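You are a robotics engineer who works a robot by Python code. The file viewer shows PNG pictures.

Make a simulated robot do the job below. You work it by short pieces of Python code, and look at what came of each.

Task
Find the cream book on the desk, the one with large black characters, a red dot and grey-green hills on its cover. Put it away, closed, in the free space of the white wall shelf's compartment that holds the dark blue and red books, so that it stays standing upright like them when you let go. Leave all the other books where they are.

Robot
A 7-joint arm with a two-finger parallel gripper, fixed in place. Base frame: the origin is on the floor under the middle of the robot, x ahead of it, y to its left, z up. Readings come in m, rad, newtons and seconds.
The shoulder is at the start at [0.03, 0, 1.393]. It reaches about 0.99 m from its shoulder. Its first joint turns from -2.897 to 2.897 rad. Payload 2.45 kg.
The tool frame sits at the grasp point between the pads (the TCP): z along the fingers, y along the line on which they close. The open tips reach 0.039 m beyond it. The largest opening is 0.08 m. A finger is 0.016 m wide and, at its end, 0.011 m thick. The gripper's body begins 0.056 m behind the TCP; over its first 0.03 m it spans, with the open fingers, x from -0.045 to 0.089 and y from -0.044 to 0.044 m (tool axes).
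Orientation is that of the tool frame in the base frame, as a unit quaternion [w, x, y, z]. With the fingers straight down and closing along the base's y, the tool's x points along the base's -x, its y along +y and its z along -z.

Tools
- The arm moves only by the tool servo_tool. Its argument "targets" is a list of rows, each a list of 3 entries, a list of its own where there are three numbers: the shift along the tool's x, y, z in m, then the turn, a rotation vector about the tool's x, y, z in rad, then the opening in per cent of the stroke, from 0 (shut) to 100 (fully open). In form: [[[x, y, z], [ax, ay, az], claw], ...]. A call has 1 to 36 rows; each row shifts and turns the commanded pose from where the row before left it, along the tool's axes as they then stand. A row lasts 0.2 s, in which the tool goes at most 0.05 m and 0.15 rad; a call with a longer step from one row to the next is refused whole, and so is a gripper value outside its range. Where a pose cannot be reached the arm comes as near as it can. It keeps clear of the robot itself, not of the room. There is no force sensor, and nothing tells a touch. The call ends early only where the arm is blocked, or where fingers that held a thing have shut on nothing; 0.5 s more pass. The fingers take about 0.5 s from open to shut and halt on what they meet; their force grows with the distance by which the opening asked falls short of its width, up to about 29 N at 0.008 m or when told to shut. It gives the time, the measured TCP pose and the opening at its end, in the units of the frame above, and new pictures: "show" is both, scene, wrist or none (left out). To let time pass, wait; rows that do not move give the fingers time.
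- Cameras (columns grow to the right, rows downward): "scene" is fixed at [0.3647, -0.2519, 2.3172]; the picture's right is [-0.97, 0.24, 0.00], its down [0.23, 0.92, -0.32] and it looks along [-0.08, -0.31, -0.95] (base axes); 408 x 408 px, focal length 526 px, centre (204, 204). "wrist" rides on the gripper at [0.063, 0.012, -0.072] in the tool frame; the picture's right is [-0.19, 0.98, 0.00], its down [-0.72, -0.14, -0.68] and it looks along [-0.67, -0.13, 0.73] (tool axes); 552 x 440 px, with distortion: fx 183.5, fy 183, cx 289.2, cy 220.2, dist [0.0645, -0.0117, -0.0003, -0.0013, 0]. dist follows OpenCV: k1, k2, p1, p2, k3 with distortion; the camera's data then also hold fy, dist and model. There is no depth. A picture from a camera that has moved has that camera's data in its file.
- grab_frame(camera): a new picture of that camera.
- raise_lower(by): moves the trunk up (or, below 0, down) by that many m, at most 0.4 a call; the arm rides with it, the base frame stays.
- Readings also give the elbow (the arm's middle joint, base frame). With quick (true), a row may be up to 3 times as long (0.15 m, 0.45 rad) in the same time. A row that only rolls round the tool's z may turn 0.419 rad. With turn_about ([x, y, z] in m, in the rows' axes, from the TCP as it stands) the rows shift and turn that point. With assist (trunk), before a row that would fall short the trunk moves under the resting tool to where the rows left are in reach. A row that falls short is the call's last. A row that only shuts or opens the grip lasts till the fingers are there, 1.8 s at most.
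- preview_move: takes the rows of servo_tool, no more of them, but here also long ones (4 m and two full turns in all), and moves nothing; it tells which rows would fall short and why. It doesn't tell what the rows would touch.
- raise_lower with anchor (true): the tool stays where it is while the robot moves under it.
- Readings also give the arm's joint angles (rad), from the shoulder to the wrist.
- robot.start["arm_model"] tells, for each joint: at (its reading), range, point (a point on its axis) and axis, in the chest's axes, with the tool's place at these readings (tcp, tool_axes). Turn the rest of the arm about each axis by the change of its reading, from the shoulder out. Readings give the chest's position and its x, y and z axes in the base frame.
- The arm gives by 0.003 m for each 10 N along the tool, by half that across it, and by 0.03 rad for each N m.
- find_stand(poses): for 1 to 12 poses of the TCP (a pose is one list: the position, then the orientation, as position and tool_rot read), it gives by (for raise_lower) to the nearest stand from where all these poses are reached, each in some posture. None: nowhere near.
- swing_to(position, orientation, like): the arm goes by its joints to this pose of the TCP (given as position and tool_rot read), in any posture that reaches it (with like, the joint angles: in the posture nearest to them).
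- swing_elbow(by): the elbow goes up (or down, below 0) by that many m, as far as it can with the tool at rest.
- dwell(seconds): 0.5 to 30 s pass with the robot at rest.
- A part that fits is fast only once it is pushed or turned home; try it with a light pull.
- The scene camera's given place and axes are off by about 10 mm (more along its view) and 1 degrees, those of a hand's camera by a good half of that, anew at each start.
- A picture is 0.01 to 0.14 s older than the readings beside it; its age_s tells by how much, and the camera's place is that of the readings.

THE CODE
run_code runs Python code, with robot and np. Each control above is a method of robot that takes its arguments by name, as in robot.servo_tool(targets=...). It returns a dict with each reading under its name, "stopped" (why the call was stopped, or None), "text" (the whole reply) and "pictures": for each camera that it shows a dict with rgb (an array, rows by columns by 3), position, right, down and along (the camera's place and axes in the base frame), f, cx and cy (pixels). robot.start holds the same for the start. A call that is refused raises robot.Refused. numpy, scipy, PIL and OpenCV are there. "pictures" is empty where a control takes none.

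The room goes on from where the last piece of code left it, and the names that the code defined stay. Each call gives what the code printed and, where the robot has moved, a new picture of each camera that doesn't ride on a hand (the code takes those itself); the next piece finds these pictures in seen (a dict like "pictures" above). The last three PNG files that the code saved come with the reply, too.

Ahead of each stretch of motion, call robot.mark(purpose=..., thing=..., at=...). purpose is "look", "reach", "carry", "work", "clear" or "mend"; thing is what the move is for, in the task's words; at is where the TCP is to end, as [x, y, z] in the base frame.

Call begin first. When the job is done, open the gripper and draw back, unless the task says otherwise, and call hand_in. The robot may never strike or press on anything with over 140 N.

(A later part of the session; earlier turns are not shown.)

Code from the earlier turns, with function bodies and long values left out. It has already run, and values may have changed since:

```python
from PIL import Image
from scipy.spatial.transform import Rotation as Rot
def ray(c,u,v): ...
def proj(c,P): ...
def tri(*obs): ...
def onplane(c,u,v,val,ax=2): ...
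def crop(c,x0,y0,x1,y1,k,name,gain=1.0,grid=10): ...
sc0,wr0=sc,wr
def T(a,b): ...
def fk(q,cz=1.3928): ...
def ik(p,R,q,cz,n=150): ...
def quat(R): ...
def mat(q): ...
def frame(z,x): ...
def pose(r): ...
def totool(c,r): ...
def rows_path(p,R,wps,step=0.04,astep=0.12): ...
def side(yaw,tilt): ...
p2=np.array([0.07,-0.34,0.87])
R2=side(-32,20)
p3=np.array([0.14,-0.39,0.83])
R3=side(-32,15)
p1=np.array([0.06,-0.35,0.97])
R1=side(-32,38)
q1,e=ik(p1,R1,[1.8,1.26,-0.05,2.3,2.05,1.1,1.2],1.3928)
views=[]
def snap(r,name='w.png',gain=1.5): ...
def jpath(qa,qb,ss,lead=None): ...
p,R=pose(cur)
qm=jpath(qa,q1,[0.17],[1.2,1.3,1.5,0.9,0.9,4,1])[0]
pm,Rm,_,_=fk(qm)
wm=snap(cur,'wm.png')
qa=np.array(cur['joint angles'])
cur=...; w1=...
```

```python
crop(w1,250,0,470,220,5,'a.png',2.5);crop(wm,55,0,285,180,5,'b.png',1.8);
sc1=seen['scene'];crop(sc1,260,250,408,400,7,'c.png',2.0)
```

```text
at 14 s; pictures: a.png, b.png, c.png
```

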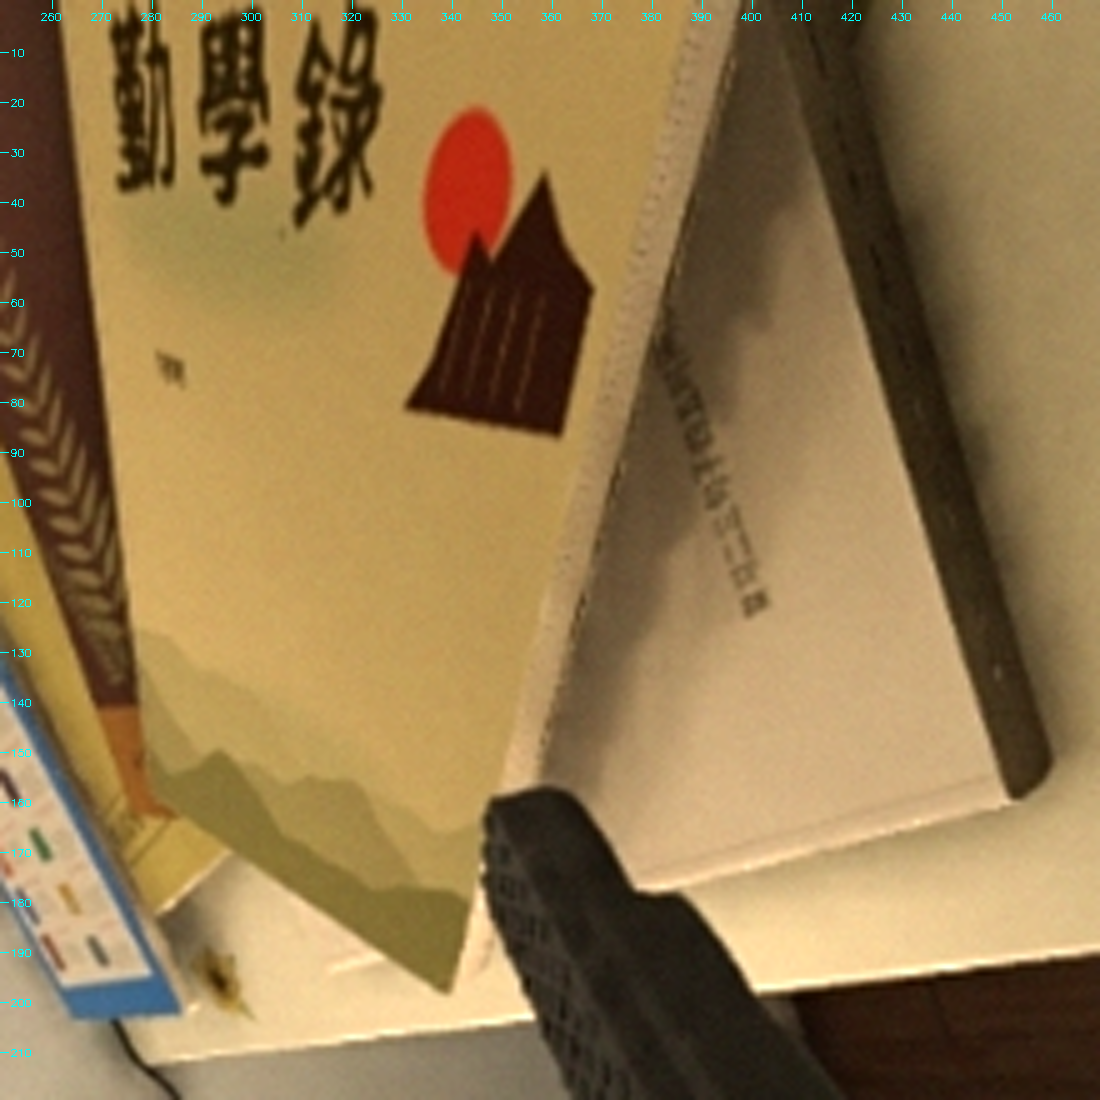

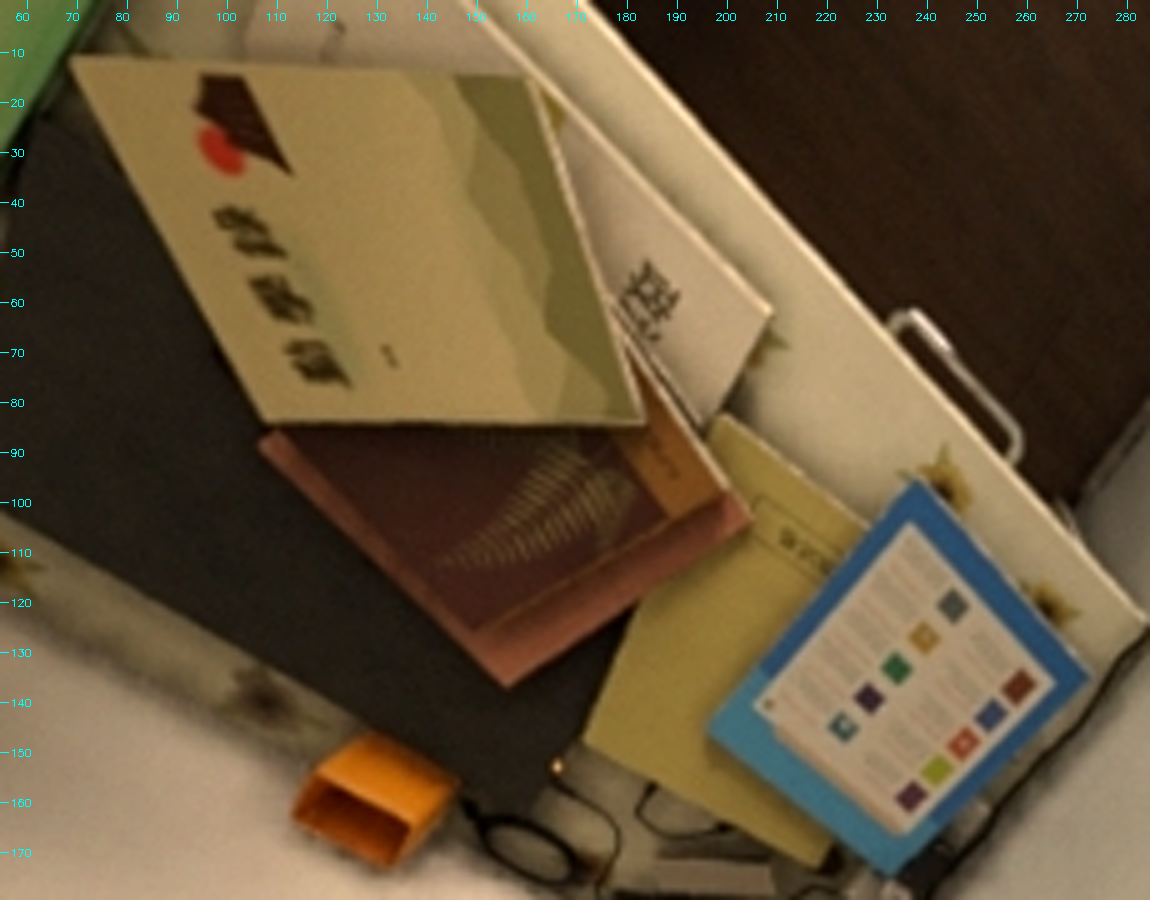

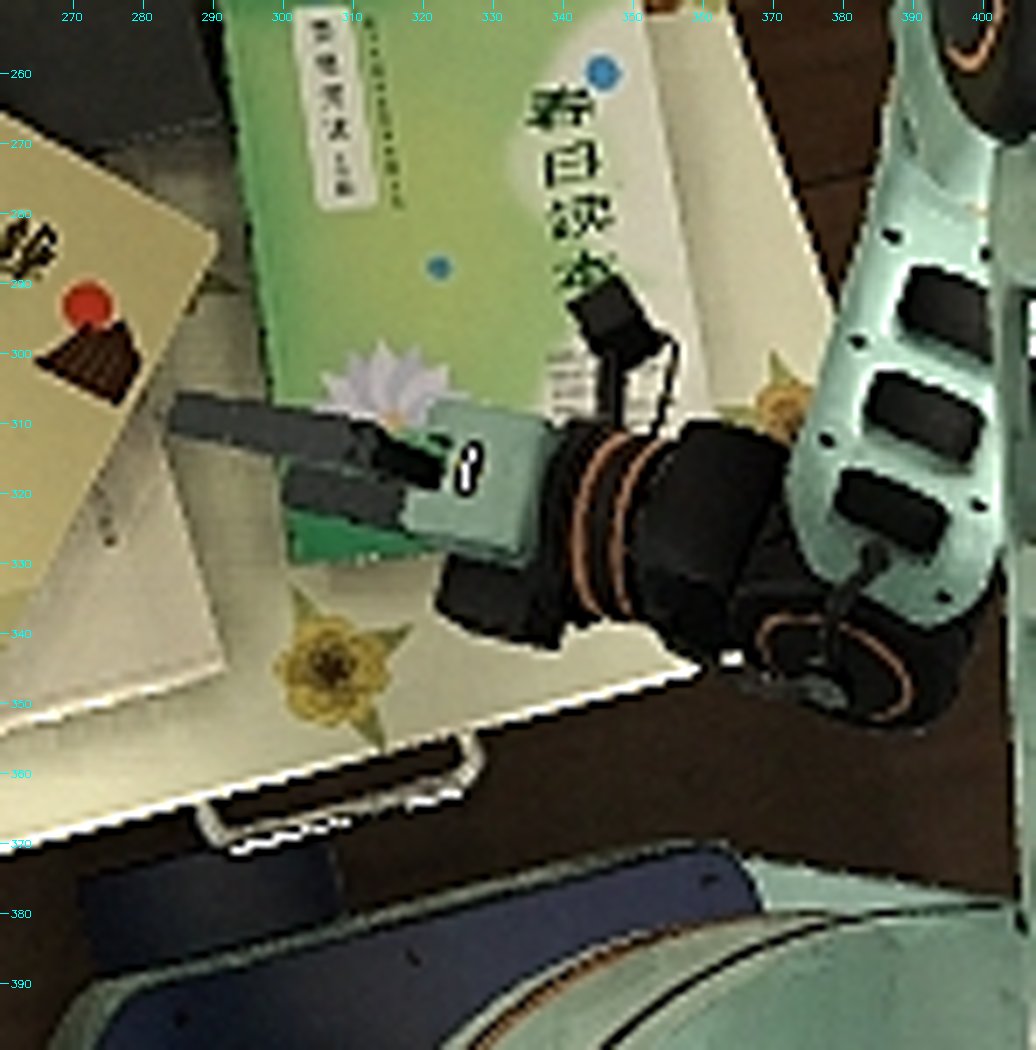

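```python
from scipy.optimize import least_squares
cams={'s':(sc0,None),'0':(wr0,robot.start),'m':views[2],'1':views[3]}
h=lambda x,y:(x/2-.5,y/2-.5); t3=lambda x,y:(x/3-.5,y/3-.5)
obs={
'TL':{'s':(243.5,256.2),'m':(107.5,83.7),'0':(169.4,33.6)},
'TR':{'s':(290.8,283.2),'m':(68.3,10.9)},
'BR':{'s':(253.4,354.6),'m':(160.3,14.9),'0':(243.3,32.3),'1':(339.3,198.9)},
'BL':{'s':(203.5,326.2),'m':(182.9,84.5),'0':(229.3,77.8),'1':(279.1,158.9)},
'dot':{'s':(271.9,293.1),'m':(98.7,29.7),'1':(342.9,37.9)},
'mLB':{'s':(264.1,301.2),'m':(113.5,35.1),'0':(201.3,15),'1':(330.1,81.1)},
'mRB':{'s':(276.6,307.9),'m':(103.5,14.7),'1':(361.9,87.1)},
'whiteBL':{'s':(204.1,367.8),'m':(208.9,61.7),'0':(256.1,77.8),'1':(315.5,193.9)},
'whiteBR':{'s':(291.6,344.6),'1':(451.5,159.9)},
'pinkTL':{'s':(183.5,243.6),'m':(155.9,137.1),'0':(178.6,89.1)},
'pinkTR':{'s':(242.5,247.6),'m':(106.1,88.7),'0':(164.4,32.3)},
'pinkBL':{'s':(176.5,330.1),'m':(204.9,103.3),'0':(235.3,97.6)},
'greenBL':{'s':(301.4,330.1),'1':(510.8,100.8)},
'flower':{'s':(306.8,344.5),'1':(533.8,143.8)},
'blueBR':{'s':t3(483,1133),'m':(237.9,95.1),'0':h(528,222),'1':(286.1,202.5)},
'blueBL':{'s':t3(269,1167),'m':(272.5,134.9),'0':h(541,303),'1':(264.5,203.1)},
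'blueTR':{'s':t3(445,833),'m':(195.9,145.5),'0':h(418,235),'1':h(468,205)},
'plug':{'m':h(616,211),'0':h(607,301),'1':h(553,497)},
'redF':{'s':t3(174,533),'0':h(233,460)},
'redB':{'s':t3(185,255),'0':h(75,461)},
'shelfC':{'s':t3(577,464),'0':h(17,270)},
}
def corr(c,r,x):
    d=dict(c)
    if r is None: dp=x[6:9];dR=Rot.from_rotvec(x[9:12]).as_matrix()
    else:
        p,R=pose(r);dp=R@x[0:3];dR=Rot.from_rotvec(R@x[3:6]).as_matrix()
    d['position']=c['position']+dp
    for k in('right','down','along'):d[k]=dR@c[k]
    return d
def BA(extra=None):
    names=list(obs)
    P0=np.array([tri(*[(cams[k][0],*uv) for k,uv in obs[n].items()])[0] for n in names])
    def res(x):
        cc={k:corr(*cams[k],x) for k in cams};o=[x[0:3]/.004,x[3:6]/.007,x[6:9]/.008,x[9:12]/.012]
        for i,n in enumerate(names):
            for k,uv in obs[n].items(): o.append((proj(cc[k],x[12+3*i:15+3*i])[0]-uv)/.5)
        if extra: o.append(extra(x,cc,dict(zip(names,x[12:].reshape(-1,3)))))
        return np.concatenate(o)
    s=least_squares(res,np.r_[np.zeros(12),P0.ravel()],loss='soft_l1',x_scale=.01)
    sd=np.sqrt(np.diag(np.linalg.inv(s.jac.T@s.jac)))
    print('cal',s.x[:12],'\nsd',sd[:12],'rms',np.sqrt(np.mean(s.fun**2)))
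    P=dict(zip(names,s.x[12:].reshape(-1,3)))
    for i,n in enumerate(names): print(n,P[n],sd[12+3*i:15+3*i],[round(float(np.linalg.norm(proj(corr(*cams[k],s.x),P[n])[0]-uv)),1) for k,uv in obs[n].items()])
    return s.x[:12],P
cal,P=BA()
print([np.linalg.norm(P[a]-P[b]) for a,b in [('TL','TR'),('TR','BR'),('BR','BL'),('BL','TL')]])
```

```text
cal [ 0.0084 -0.0016 -0.0005  0.0031 -0.0024 -0.0033 -0.0099 -0.0007  0.0041
 -0.0083  0.0052  0.0007] 
sd [0.0022 0.0035 0.0031 0.0028 0.0018 0.0055 0.0032 0.0062 0.0063 0.0042
 0.0022 0.0052] rms 0.5567213873073653
TL [ 0.153  -0.575   0.8279] [0.0027 0.0031 0.0077] [0.1, 0.1, 0.2]
TR [ 0.0405 -0.4668  0.8222] [0.0038 0.0034 0.0086] [0.2, 0.1]
BR [ 0.1993 -0.3025  0.8254] [0.0023 0.0021 0.0042] [0.3, 0.5, 0.9, 0.3]
BL [ 0.3123 -0.4092  0.8274] [0.0021 0.0016 0.0038] [0.3, 0.6, 0.2, 0.2]
dot [ 0.1019 -0.4521  0.8258] [0.0023 0.0024 0.004 ] [0.1, 0.1, 0.0]
mLB [ 0.1308 -0.4358  0.8258] [0.0022 0.0022 0.004 ] [0.3, 0.2, 0.6, 0.1]
mRB [ 0.1013 -0.4102  0.825 ] [0.0023 0.0023 0.0041] [0.4, 0.1, 0.1]
whiteBL [ 0.3371 -0.3031  0.7731] [0.0021 0.0018 0.0042] [0.2, 0.2, 0.3, 0.2]
whiteBR [ 0.0792 -0.3043  0.772 ] [0.0027 0.0026 0.005 ] [0.2, 0.1]
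pinkTL [ 0.3128 -0.6622  0.7955] [0.0025 0.004  0.0099] [0.1, 0.2, 0.3]
pinkTR [ 0.1437 -0.609   0.7918] [0.0029 0.0035 0.0082] [0.1, 0.3, 0.2]
pinkBL [ 0.3883 -0.421   0.7882] [0.0022 0.0027 0.0132] [0.4, 0.1, 0.6]
greenBL [ 0.038  -0.3371  0.7614] [0.0027 0.0027 0.0057] [0.1, 0.0]
flower [ 0.0334 -0.295   0.754 ] [0.0028 0.0029 0.0055] [0.1, 0.0]
blueBR [ 0.4602 -0.3066  0.7977] [0.0022 0.0016 0.004 ] [0.1, 0.4, 0.4, 0.1]
blueBL [ 0.6556 -0.3238  0.7958] [0.0028 0.0017 0.0045] [0.2, 0.3, 1.0, 0.5]
blueTR [ 0.4381 -0.5844  0.7988] [0.0024 0.002  0.0039] [1.0, 0.6, 0.1, 0.7]
plug [ 0.67   -0.1386  0.846 ] [0.0032 0.0025 0.005 ] [0.5, 0.0, 0.7]
redF [ 0.5099 -0.6288  1.514 ] [0.0033 0.0047 0.0049] [0.3, 0.4]
redB [ 0.4753 -0.7998  1.5186] [0.0035 0.0057 0.0044] [0.5, 0.5]
shelfC [ 0.2835 -0.6191  1.5093] [0.0019 0.005  0.0049] [0.0, 0.0]
[np.float64(0.15625094609646353), np.float64(0.22852034982039743), np.float64(0.155407953663201), np.float64(0.22992678918279924)]
at 14 s; pictures: none, as the robot has not moved
```

```python
crop(wm,130,165,260,325,7,'a.png',2.2);crop(wm,335,145,465,305,7,'b.png',2.2)
c1=corr(*cams['1'],cal)
e=P['TR']-P['BR'];e[2]=0;e/=np.linalg.norm(e);n=np.array([e[1],-e[0],0]);print(e,n)
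def onpl(c,u,v,p0,n):
    o,d=ray(c,u,v);return o+d*((p0-o)@n)/(d@n)
A=lambda X,Y:(250+X/5-.5,Y/5-.5)
for top,bot in (((686,2),(742,2)),((620,280),(668,290)),((572,490),(613,500)),((515,730),(548,740))):
    pt=onplane(c1,*A(*top),0.8255);pb=onpl(c1,*A(*bot),pt,n);print(pt,pb,pt[2]-pb[2])
```

```text
[-0.6949 -0.7191  0.    ] [-0.7191  0.6949  0.    ]
[ 0.0633 -0.4434  0.8255] [ 0.0643 -0.4423  0.8113] 0.014165670323620927
[ 0.0827 -0.4231  0.8255] [ 0.0857 -0.4201  0.8102] 0.015252305900770646
[ 0.1027 -0.4017  0.8255] [ 0.1069 -0.3974  0.8102] 0.015323330051686734
[ 0.1361 -0.367   0.8255] [ 0.1425 -0.3603  0.8101] 0.015404843412251679
at 14 s; pictures: a.png, b.png
```

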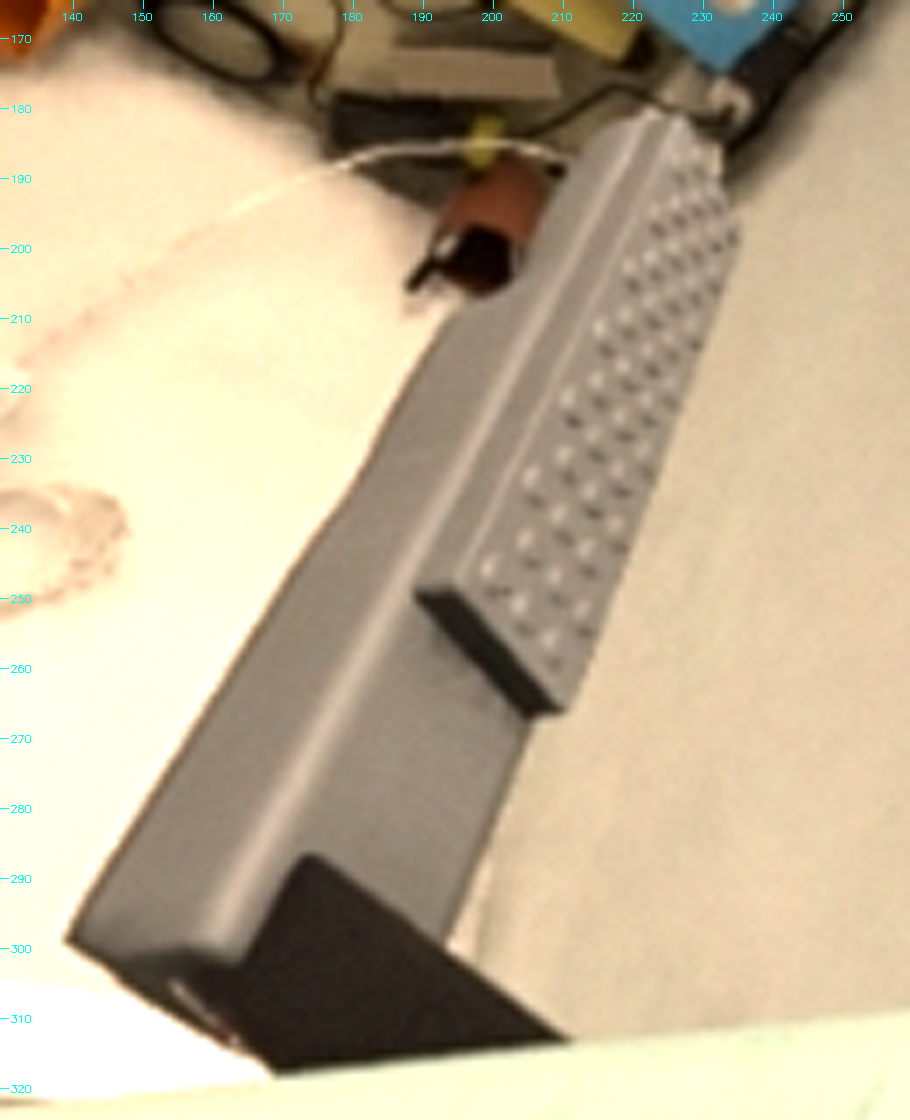

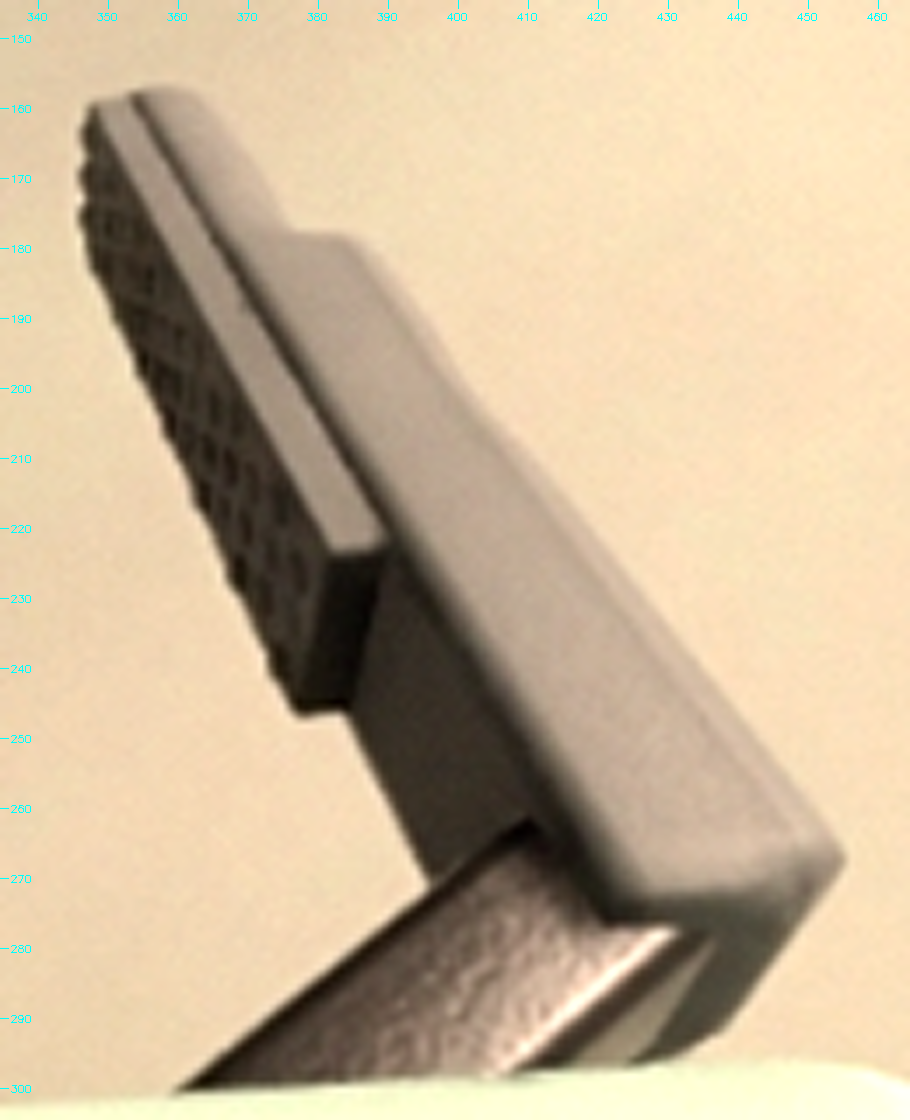

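```python
Lp=[(226.4,180.9),(235.5,198.1),(194.2,248.2),(210.5,266.1)];Rp=[(347.8,159.1),(346.2,180.2),(381.8,223.8),(377.1,246.8)]
r1=views[3][1]
def pads(cc):
    ct=totool(cc['1'],r1)
    return np.array([onplane(ct,*a,-.04,1) for a in Lp]),np.array([onplane(ct,*a,.04,1) for a in Rp])
def extra(x,cc,P):
    L,Rr=pads(cc);o=[(L-Rr)[:,[0,2]].ravel()/.0012]
    o.append(np.array([L[0,0]+L[1,0],L[2,0]+L[3,0],Rr[0,0]+Rr[1,0],Rr[2,0]+Rr[3,0]])/.002)
    o.append((np.array([L[0,2],Rr[0,2]])-.039)/.0015)
    p,R=pose(r1)
    o.append((proj(cc['s'],p+R@[0,-.049,.039])[0]-[283.5,308.4])/1.0)
    o.append(np.array([P['whiteBL'][2]-P['whiteBR'][2],P['redF'][2]-P['shelfC'][2],P['redB'][2]-P['shelfC'][2]])/.003)
    return np.concatenate(o)
cal,P=BA(extra)
cc={k:corr(*cams[k],cal) for k in cams};print(*pads(cc),sep='\n')
ct=totool(cc['1'],r1)
for a in [(190,90),(290,232),(350,236),(490,420),(846,858),(620,915)]: print(onplane(ct,335+a[0]/7-.5,145+a[1]/7-.5,0.008,0))
# brown book top corners
S=lambda X,Y:(165+X/7-.5,230+Y/7-.5)
for a in [(195,150),(634,197),(138,705),(350,730)]: print('brown',onplane(cc['s'],*S(*a),0.811))
print('whiteTR-ish',onplane(cc['1'],*A(775,40),0.772))
```

```text
cal [ 0.      0.0019  0.0015  0.0006  0.0007  0.0119 -0.0054  0.0039  0.0016
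 -0.0086  0.0053 -0.0129] 
sd [0.0008 0.0003 0.0012 0.0013 0.0016 0.0035 0.0032 0.0063 0.0042 0.0043
 0.0021 0.0037] rms 0.7680224262988281
TL [ 0.1517 -0.5703  0.8189] [0.0021 0.0031 0.0079] [0.3, 0.3, 0.3]
TR [ 0.042  -0.4588  0.8189] [0.0031 0.0024 0.008 ] [0.1, 0.1]
BR [ 0.2036 -0.2964  0.8237] [0.0015 0.0011 0.0016] [0.5, 0.6, 1.6, 0.3]
BL [ 0.3145 -0.4042  0.8251] [0.0016 0.001  0.0017] [0.3, 0.8, 0.5, 0.3]
dot [ 0.1042 -0.4439  0.8233] [0.0012 0.0012 0.0015] [0.4, 0.4, 0.2]
mLB [ 0.1329 -0.428   0.8237] [0.0013 0.001  0.0015] [0.3, 0.7, 0.7, 0.1]
mRB [ 0.1042 -0.4024  0.8229] [0.0012 0.001  0.0016] [0.5, 0.2, 0.0]
whiteBL [ 0.3409 -0.2985  0.772 ] [0.0016 0.0011 0.0019] [0.0, 0.3, 0.6, 0.1]
whiteBR [ 0.0835 -0.2968  0.7718] [0.0013 0.0013 0.0023] [0.1, 0.0]
pinkTL [ 0.3111 -0.6597  0.7865] [0.0019 0.0045 0.0111] [0.3, 0.4, 0.6]
pinkTR [ 0.1419 -0.6039  0.7834] [0.0026 0.0035 0.0091] [0.3, 0.5, 0.6]
pinkBL [ 0.3906 -0.4185  0.7795] [0.0016 0.0031 0.0149] [0.5, 0.1, 0.7]
greenBL [ 0.042  -0.3288  0.762 ] [0.0013 0.0013 0.0037] [0.0, 0.0]
flower [ 0.0382 -0.2869  0.7544] [0.0013 0.0016 0.0034] [0.1, 0.0]
blueBR [ 0.4637 -0.3036  0.7967] [0.0017 0.0012 0.0022] [0.1, 0.7, 0.6, 0.2]
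blueBL [ 0.6588 -0.3236  0.7951] [0.0023 0.0017 0.0041] [0.3, 0.2, 0.6, 0.8]
blueTR [ 0.4379 -0.5805  0.7949] [0.0019 0.0026 0.0033] [1.3, 0.9, 0.5, 1.3]
plug [ 0.6751 -0.1392  0.8468] [0.0026 0.002  0.0037] [0.4, 0.3, 0.5]
redF [ 0.5094 -0.6276  1.5098] [0.0028 0.0047 0.0041] [0.2, 0.4]
redB [ 0.4728 -0.8     1.5127] [0.0029 0.0055 0.0038] [0.6, 0.7]
shelfC [ 0.2834 -0.6127  1.5081] [0.0015 0.0049 0.0039] [0.3, 0.3]
[[ 0.009  -0.04    0.0403]
 [-0.0059 -0.04    0.0407]
 [ 0.0089 -0.04   -0.0173]
 [-0.0059 -0.04   -0.0172]]
[[ 0.0088  0.04    0.0385]
 [-0.0083  0.04    0.0422]
 [ 0.0086  0.04   -0.0182]
 [-0.0064  0.04   -0.0177]]
[0.008  0.0482 0.0388]
[0.008  0.0486 0.0146]
[0.008  0.052  0.0127]
[ 0.008   0.0521 -0.0086]
[ 0.008   0.0528 -0.0385]
[ 0.008   0.0436 -0.0402]
brown [ 0.2922 -0.6241  0.811 ]
brown [ 0.1191 -0.5584  0.811 ]
brown [ 0.3701 -0.4085  0.811 ]
brown [ 0.2905 -0.3778  0.811 ]
whiteTR-ish [ 0.0826 -0.4374  0.772 ]
at 14 s; pictures: none, as the robot has not moved
```

```python
up=(P['TR']-P['BR']+P['TL']-P['BL']);up[2]=0;up/=np.linalg.norm(up);rt=np.array([up[1],-up[0],0]);print(up,rt)
def gpose(tilt,yaw=-33):
    R=Rot.from_rotvec(-up*np.radians(tilt)).as_matrix()@side(yaw,0);return R
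print(gpose(7))
E=(P['TR']+P['BR'])/2+0.02*up;dh=side(-33,0)[:,2];print(E)
pre=E-0.08*dh;pre[2]=0.836
pg=E+0.005*dh;pg[2]=0.824
rows=rows_path(*pose(cur),[(pre,gpose(10),55),(pg,gpose(7),55)],0.03,0.09)
print(len(rows),robot.preview_move(targets=rows))
q,e=ik(pg,gpose(7),cur['joint angles'],1.392);print(q,fk(q)[2],fk(q)[3][5])
```

```text
[-0.7027 -0.7115  0.    ] [-0.7115  0.7027  0.    ]
[[-0.5457 -0.0867  0.8335]
 [-0.8376  0.0856 -0.5395]
 [-0.0246 -0.9925 -0.1194]]
[ 0.1088 -0.3918  0.8213]
9 {'stopped': None, 'text': 'every row is in reach', 'every row is in reach': '', 'pictures': {}}
[1.9506 1.9178 0.0589 1.5217 1.7899 1.4554 1.2899] [[ 0.0303 -0.0008  1.22  ]
 [ 0.0302 -0.0008  1.3931]
 [-0.0122 -0.1071  1.3518]
 [-0.104  -0.3435  1.218 ]
 [-0.0985 -0.3485  1.0921]
 [-0.0569 -0.2847  0.8491]
 [ 0.0015 -0.3225  0.8408]] [-0.5484 -0.781  -0.2988]
at 14 s; pictures: scene
```

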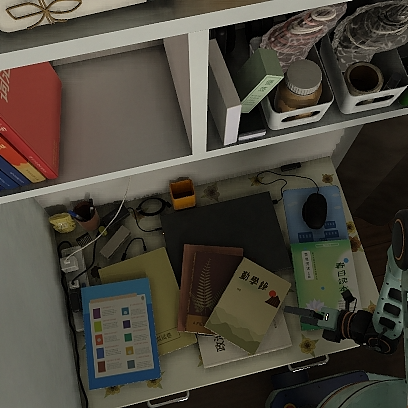

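```python
robot.mark(purpose='reach',thing='cream book',at=pg.tolist())
rows=rows_path(*pose(cur),[(pre,gpose(9),55)],0.02,0.07)
cur=robot.servo_tool(targets=rows);print(cur['text'])
w2=snap(cur,gain=2.0);cams['2']=views[-1]
crop(robot.grab_frame(camera='scene')['pictures']['scene'],240,240,408,400,6,'c.png',2.0)
```

```text
time_s: 15.8
position: [0.0427, -0.3492, 0.8362]
tool_rot: [0.323, -0.351, 0.67, -0.569]
width: 0.0442
joint angles: [2.065, 1.881, -0.061, 1.602, 1.693, 1.522, 1.269]
elbow: [-0.1506, -0.3269, 1.2309]
joints allow a turn about the tool's z of: [1.745, -4.363]
trunk travel left (down, up): [-0.421, 0.119]
chest position: [0.0, -0.0006, 1.3916]
chest axes: [[1.0, 0.0001, -0.0002], [-0.0001, 1.0, 0.0001], [0.0002, -0.0001, 1.0]]
at 16 s; pictures: scene, w.png, c.png
```

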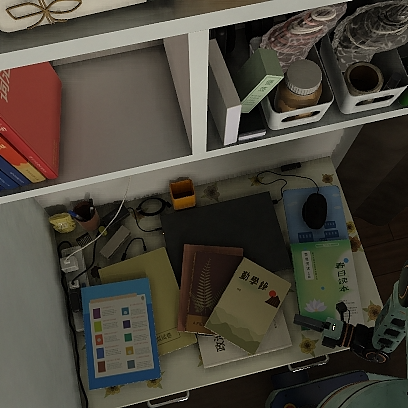

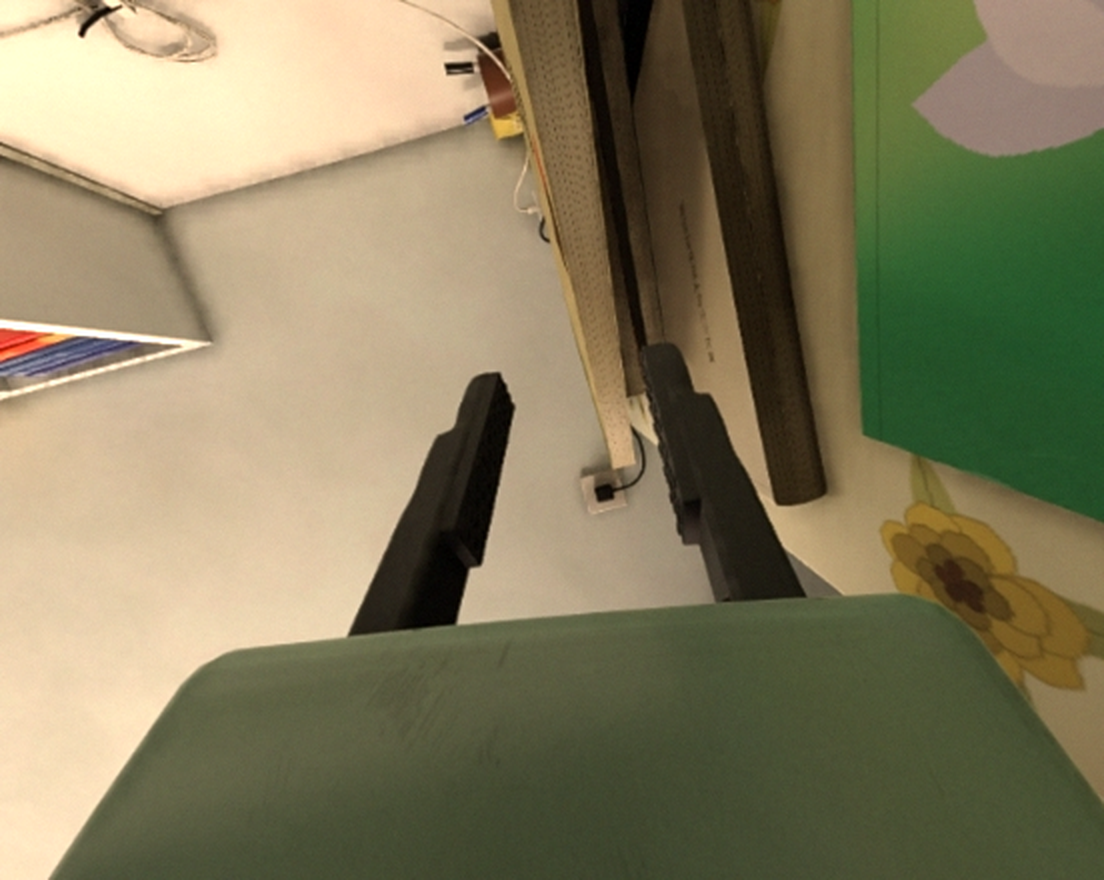

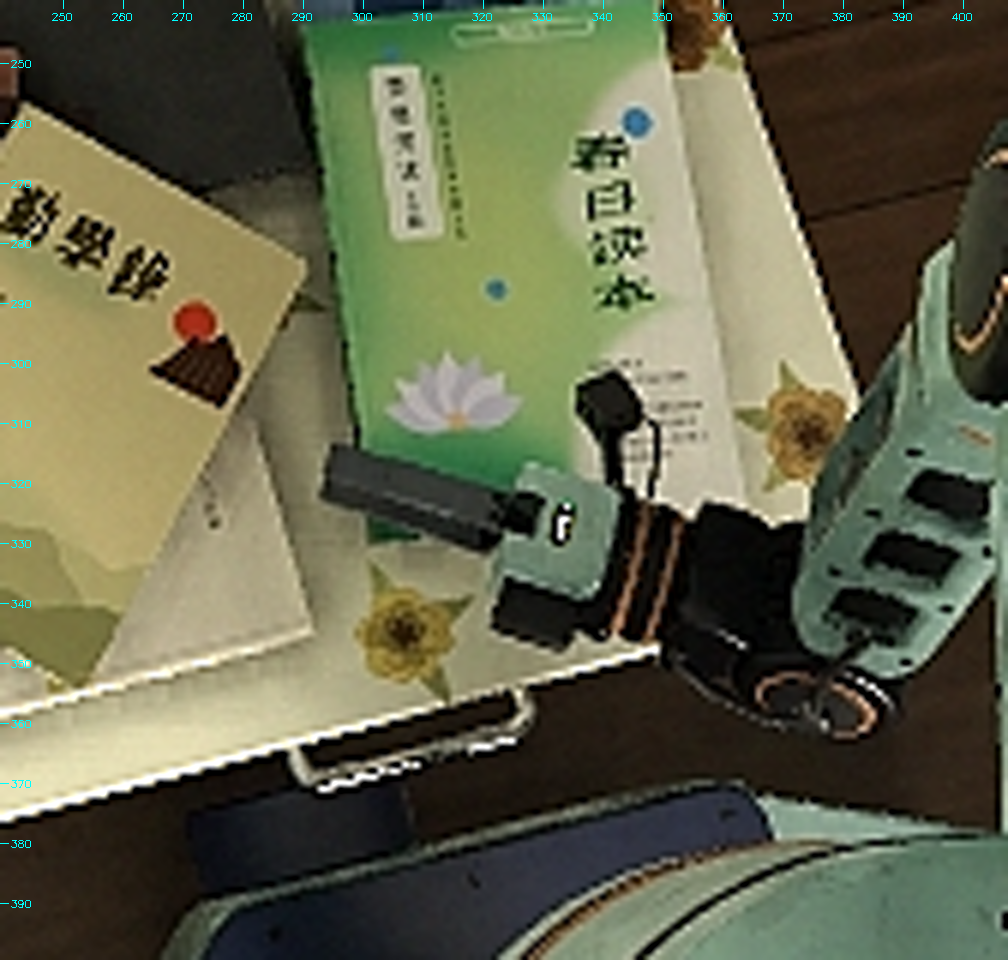

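```python
crop(w2,215,0,435,290,4,'a.png',3.0)
obs['BR']['2']=h(612,468);obs['whiteBR']['2']=h(777,503);obs['greenBL']['2']=h(863,434);obs['flower']['2']=h(958,583);obs['plug']['2']=h(603,492)
cal,P=BA(extra);cc={k:corr(*cams[k],cal) for k in cams}
c2=cc['2'];ct=totool(c2,cur)
for a in [(499,373),(515,405),(458,531),(483,563)]: print('L',onplane(ct,*h(*a),-.022,1))
for a in [(643,347),(679,503),(682,543)]: print('R',onplane(ct,*h(*a),.0085,0))
E0=onplane(cc['1'],*A(572,490),P['mRB'][2]);print(E0)
for top,bot in (((510,2),(578,2)),((557,230),(605,230)),((612,468),(635,464))):
    print(onpl(c2,*h(*top),E0,rt),onpl(c2,*h(*bot),E0,rt))
```

```text
cal [ 0.0009  0.0014  0.0003  0.0013  0.0028  0.006  -0.0046  0.0063  0.0017
 -0.0106  0.0068 -0.0091] 
sd [0.0011 0.0003 0.001  0.0012 0.0014 0.0029 0.0033 0.0066 0.0043 0.0045
 0.0021 0.0034] rms 0.8685744112671249
TL [ 0.1513 -0.5724  0.8191] [0.0021 0.0034 0.0084] [0.5, 0.4, 0.5]
TR [ 0.042  -0.4606  0.8217] [0.003  0.0024 0.0079] [0.0, 0.0]
BR [ 0.2017 -0.2982  0.8248] [0.0012 0.0011 0.001 ] [0.3, 0.8, 1.6, 0.3, 0.9]
BL [ 0.3135 -0.4049  0.8253] [0.0015 0.0011 0.0016] [0.4, 0.8, 0.6, 0.4]
dot [ 0.1035 -0.4453  0.8237] [0.0011 0.0012 0.0014] [0.4, 0.7, 0.2]
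mLB [ 0.1318 -0.4292  0.8244] [0.001  0.0011 0.0012] [0.3, 1.0, 0.6, 0.1]
mRB [ 0.1031 -0.4036  0.8234] [0.001  0.0011 0.0013] [0.3, 0.6, 0.1]
whiteBL [ 0.3395 -0.2993  0.7714] [0.0013 0.0011 0.0016] [0.1, 0.3, 0.8, 0.1]
whiteBR [ 0.0826 -0.2987  0.77  ] [0.001  0.0013 0.0006] [0.2, 1.2, 0.6]
pinkTL [ 0.3114 -0.661   0.7865] [0.0017 0.0047 0.0117] [0.3, 0.5, 0.6]
pinkTR [ 0.1417 -0.606   0.7838] [0.0026 0.0038 0.0097] [0.4, 0.6, 0.6]
pinkBL [ 0.3897 -0.4193  0.7783] [0.0014 0.0033 0.0155] [0.5, 0.1, 0.8]
greenBL [ 0.0399 -0.3312  0.7645] [0.001  0.0012 0.0005] [0.5, 0.9, 0.5]
flower [ 0.0375 -0.2877  0.7506] [0.001  0.0013 0.0005] [0.7, 0.7, 0.2]
blueBR [ 0.4625 -0.3039  0.7959] [0.0015 0.0012 0.002 ] [0.1, 0.6, 0.7, 0.2]
blueBL [ 0.6579 -0.323   0.7939] [0.002  0.0016 0.0034] [0.3, 0.3, 0.6, 0.6]
blueTR [ 0.4379 -0.581   0.7955] [0.0016 0.0023 0.0028] [1.3, 0.9, 0.5, 1.0]
plug [ 0.6723 -0.1382  0.8473] [0.0025 0.0017 0.0025] [0.5, 0.3, 0.9, 0.3]
redF [ 0.5102 -0.6255  1.5119] [0.0027 0.0048 0.004 ] [0.2, 0.4]
redB [ 0.4745 -0.798   1.5148] [0.0026 0.0056 0.0036] [0.5, 0.6]
shelfC [ 0.2846 -0.6116  1.5108] [0.0013 0.005  0.0039] [0.3, 0.2]
L [ 0.0086 -0.022   0.0273]
L [-0.0062 -0.022   0.0298]
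L [ 0.0064 -0.022  -0.0294]
L [-0.0074 -0.022  -0.0292]
R [0.0085 0.0233 0.0276]
R [ 0.0085  0.0226 -0.0308]
R [ 0.0085  0.0215 -0.039 ]
[ 0.1049 -0.3951  0.8234]
[ 0.0498 -0.4509  0.822 ] [ 0.0521 -0.4485  0.8064]
[ 0.0843 -0.4159  0.8237] [ 0.0877 -0.4125  0.8072]
[ 0.1985 -0.3003  0.8252] [ 0.2005 -0.2983  0.8087]
at 16 s; pictures: a.png
```

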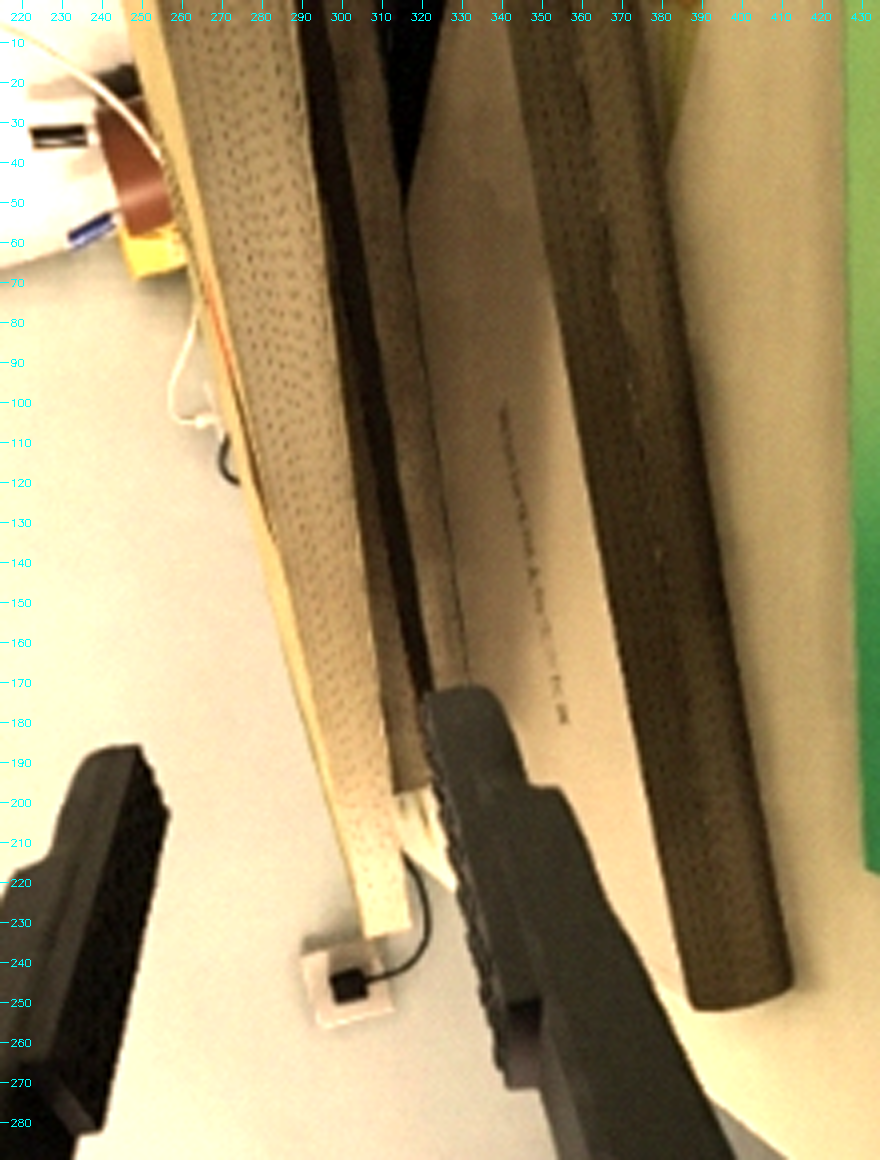

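```python
E=(P['TR']+P['BR'])/2+0.02*up;E+=rt*((E0-E)@rt);print(E)
a=E-0.045*dh;a[2]=0.824
pg=E+0.025*dh;pg[2]=0.821
robot.mark(purpose='reach',thing='cream book',at=pg.tolist())
rows=rows_path(pre,gpose(9),[(a,gpose(7),55),(pg,gpose(6.5),55)],0.015,0.07)
cur=robot.servo_tool(targets=rows);print(cur['text'],pg)
w3=snap(cur,gain=2.0);cams['3']=views[-1]
crop(robot.grab_frame(camera='scene')['pictures']['scene'],170,230,408,400,5,'c.png',2.0)
```

```text
[ 0.1071 -0.3929  0.8233]
time_s: 17.9
position: [0.1303, -0.4094, 0.8215]
tool_rot: [0.327, -0.348, 0.658, -0.583]
width: 0.0442
joint angles: [1.948, 1.929, 0.108, 1.485, 1.782, 1.415, 1.306]
elbow: [-0.0992, -0.3389, 1.2128]
joints allow a turn about the tool's z of: [1.571, -4.712]
trunk travel left (down, up): [-0.421, 0.119]
chest position: [-0.0001, -0.0006, 1.3916]
chest axes: [[1.0, 0.0001, -0.0001], [-0.0001, 1.0, 0.0], [0.0001, 0.0, 1.0]] [ 0.128  -0.4065  0.821 ]
at 18 s; pictures: scene, w.png, c.png
```

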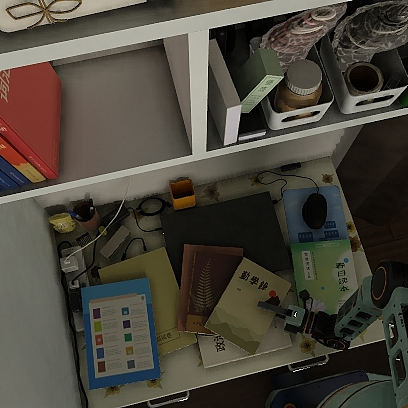

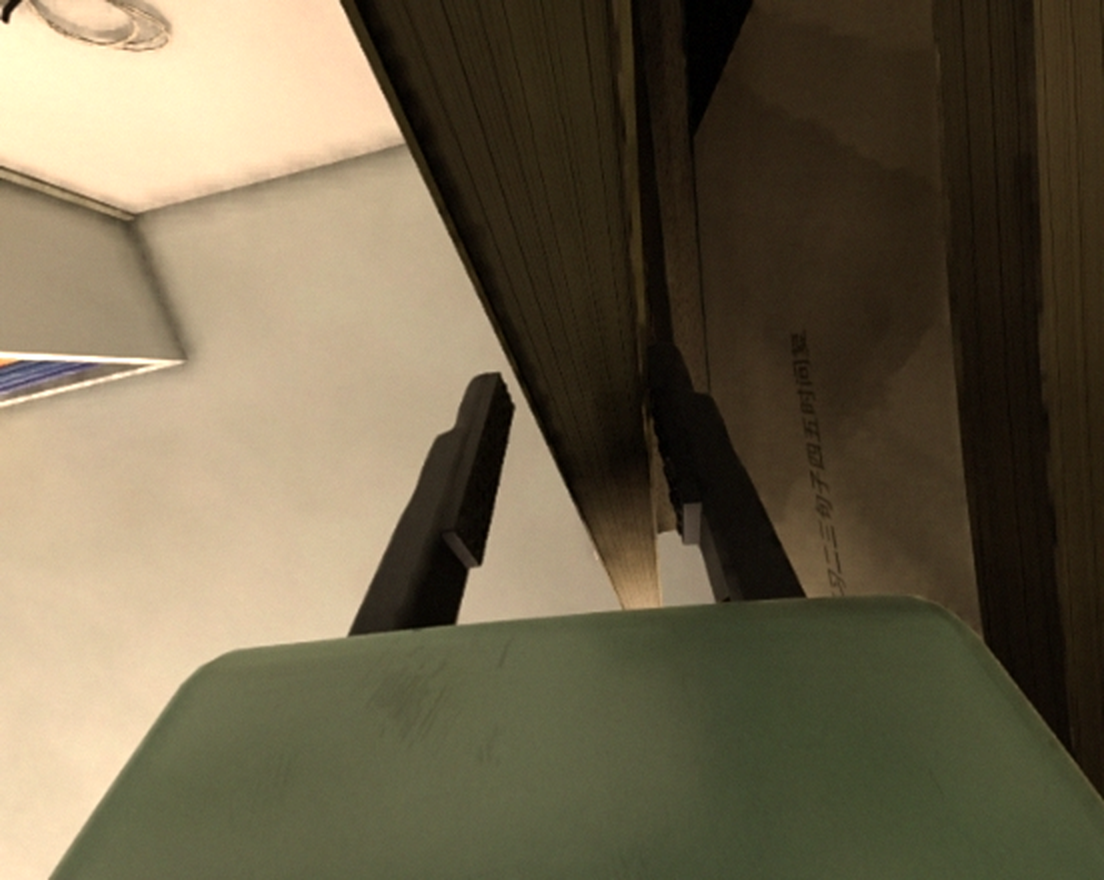

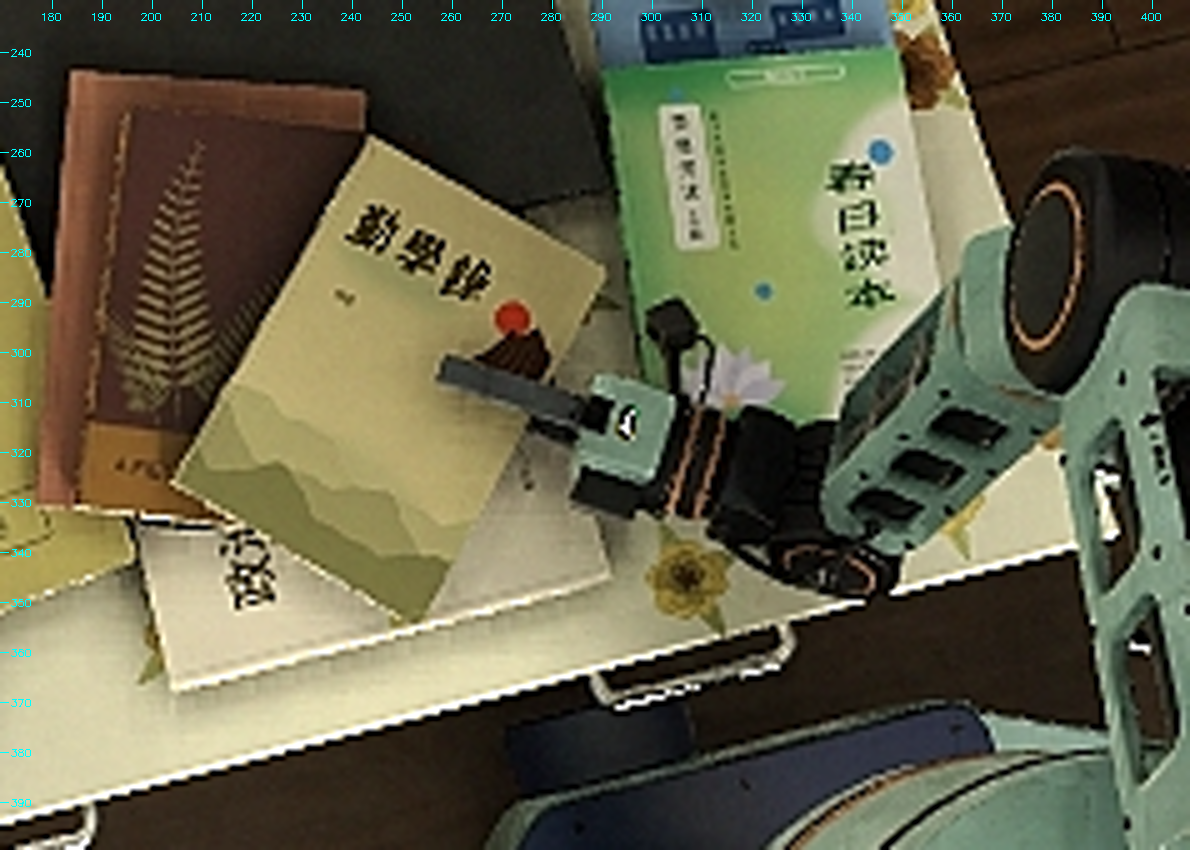

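```python
p,R=pose(cur);pG,RG=p,R
robot.mark(purpose='reach',thing='cream book',at=(p+[0,0,.009]).tolist())
u=lambda d:(R.T@np.array([0,0,d])).tolist()
cur=robot.servo_tool(targets=[[u(0),[0,0,0],40],[u(.003),[0,0,0],28],[u(.004),[0,0,0],18],[u(.002),[0,0,0],0],[u(0),[0,0,0],0]]);print(cur['text'])
if 0.009<cur['width']<0.02 and not cur['stopped']:
    robot.mark(purpose='carry',thing='cream book',at=(p+[0,0,.11]).tolist())
    cur=robot.servo_tool(targets=[[u(d),[0,0,0],0] for d in(.007,.014,.022,.025,.02,.012)]);print(cur['text'])
w4=snap(cur,gain=2.0);cams['4']=views[-1]
s4=robot.grab_frame(camera='scene')['pictures']['scene'];crop(s4,170,230,408,400,5,'c.png',2.0)
```

```text
time_s: 19.8
position: [0.13, -0.4073, 0.8302]
tool_rot: [0.326, -0.348, 0.661, -0.579]
width: 0.0159
joint angles: [1.95, 1.902, 0.108, 1.525, 1.789, 1.408, 1.293]
elbow: [-0.1024, -0.3458, 1.2198]
joints allow a turn about the tool's z of: [1.571, -4.712]
trunk travel left (down, up): [-0.421, 0.119]
chest position: [0.0001, -0.0009, 1.3915]
chest axes: [[1.0, 0.0001, -0.0002], [-0.0001, 1.0, 0.0003], [0.0002, -0.0003, 1.0]]
time_s: 21.7
position: [0.1289, -0.4071, 0.9289]
tool_rot: [0.324, -0.349, 0.659, -0.582]
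width: 0.0159
joint angles: [1.974, 1.667, 0.124, 1.847, 1.808, 1.41, 1.201]
elbow: [-0.1252, -0.3695, 1.3138]
joints allow a turn about the tool's z of: [1.745, -4.538]
trunk travel left (down, up): [-0.421, 0.119]
chest position: [0.0, -0.0009, 1.3915]
chest axes: [[1.0, 0.0001, -0.0002], [-0.0001, 1.0, 0.0003], [0.0002, -0.0003, 1.0]]
at 22 s; pictures: scene, w.png, c.png
```

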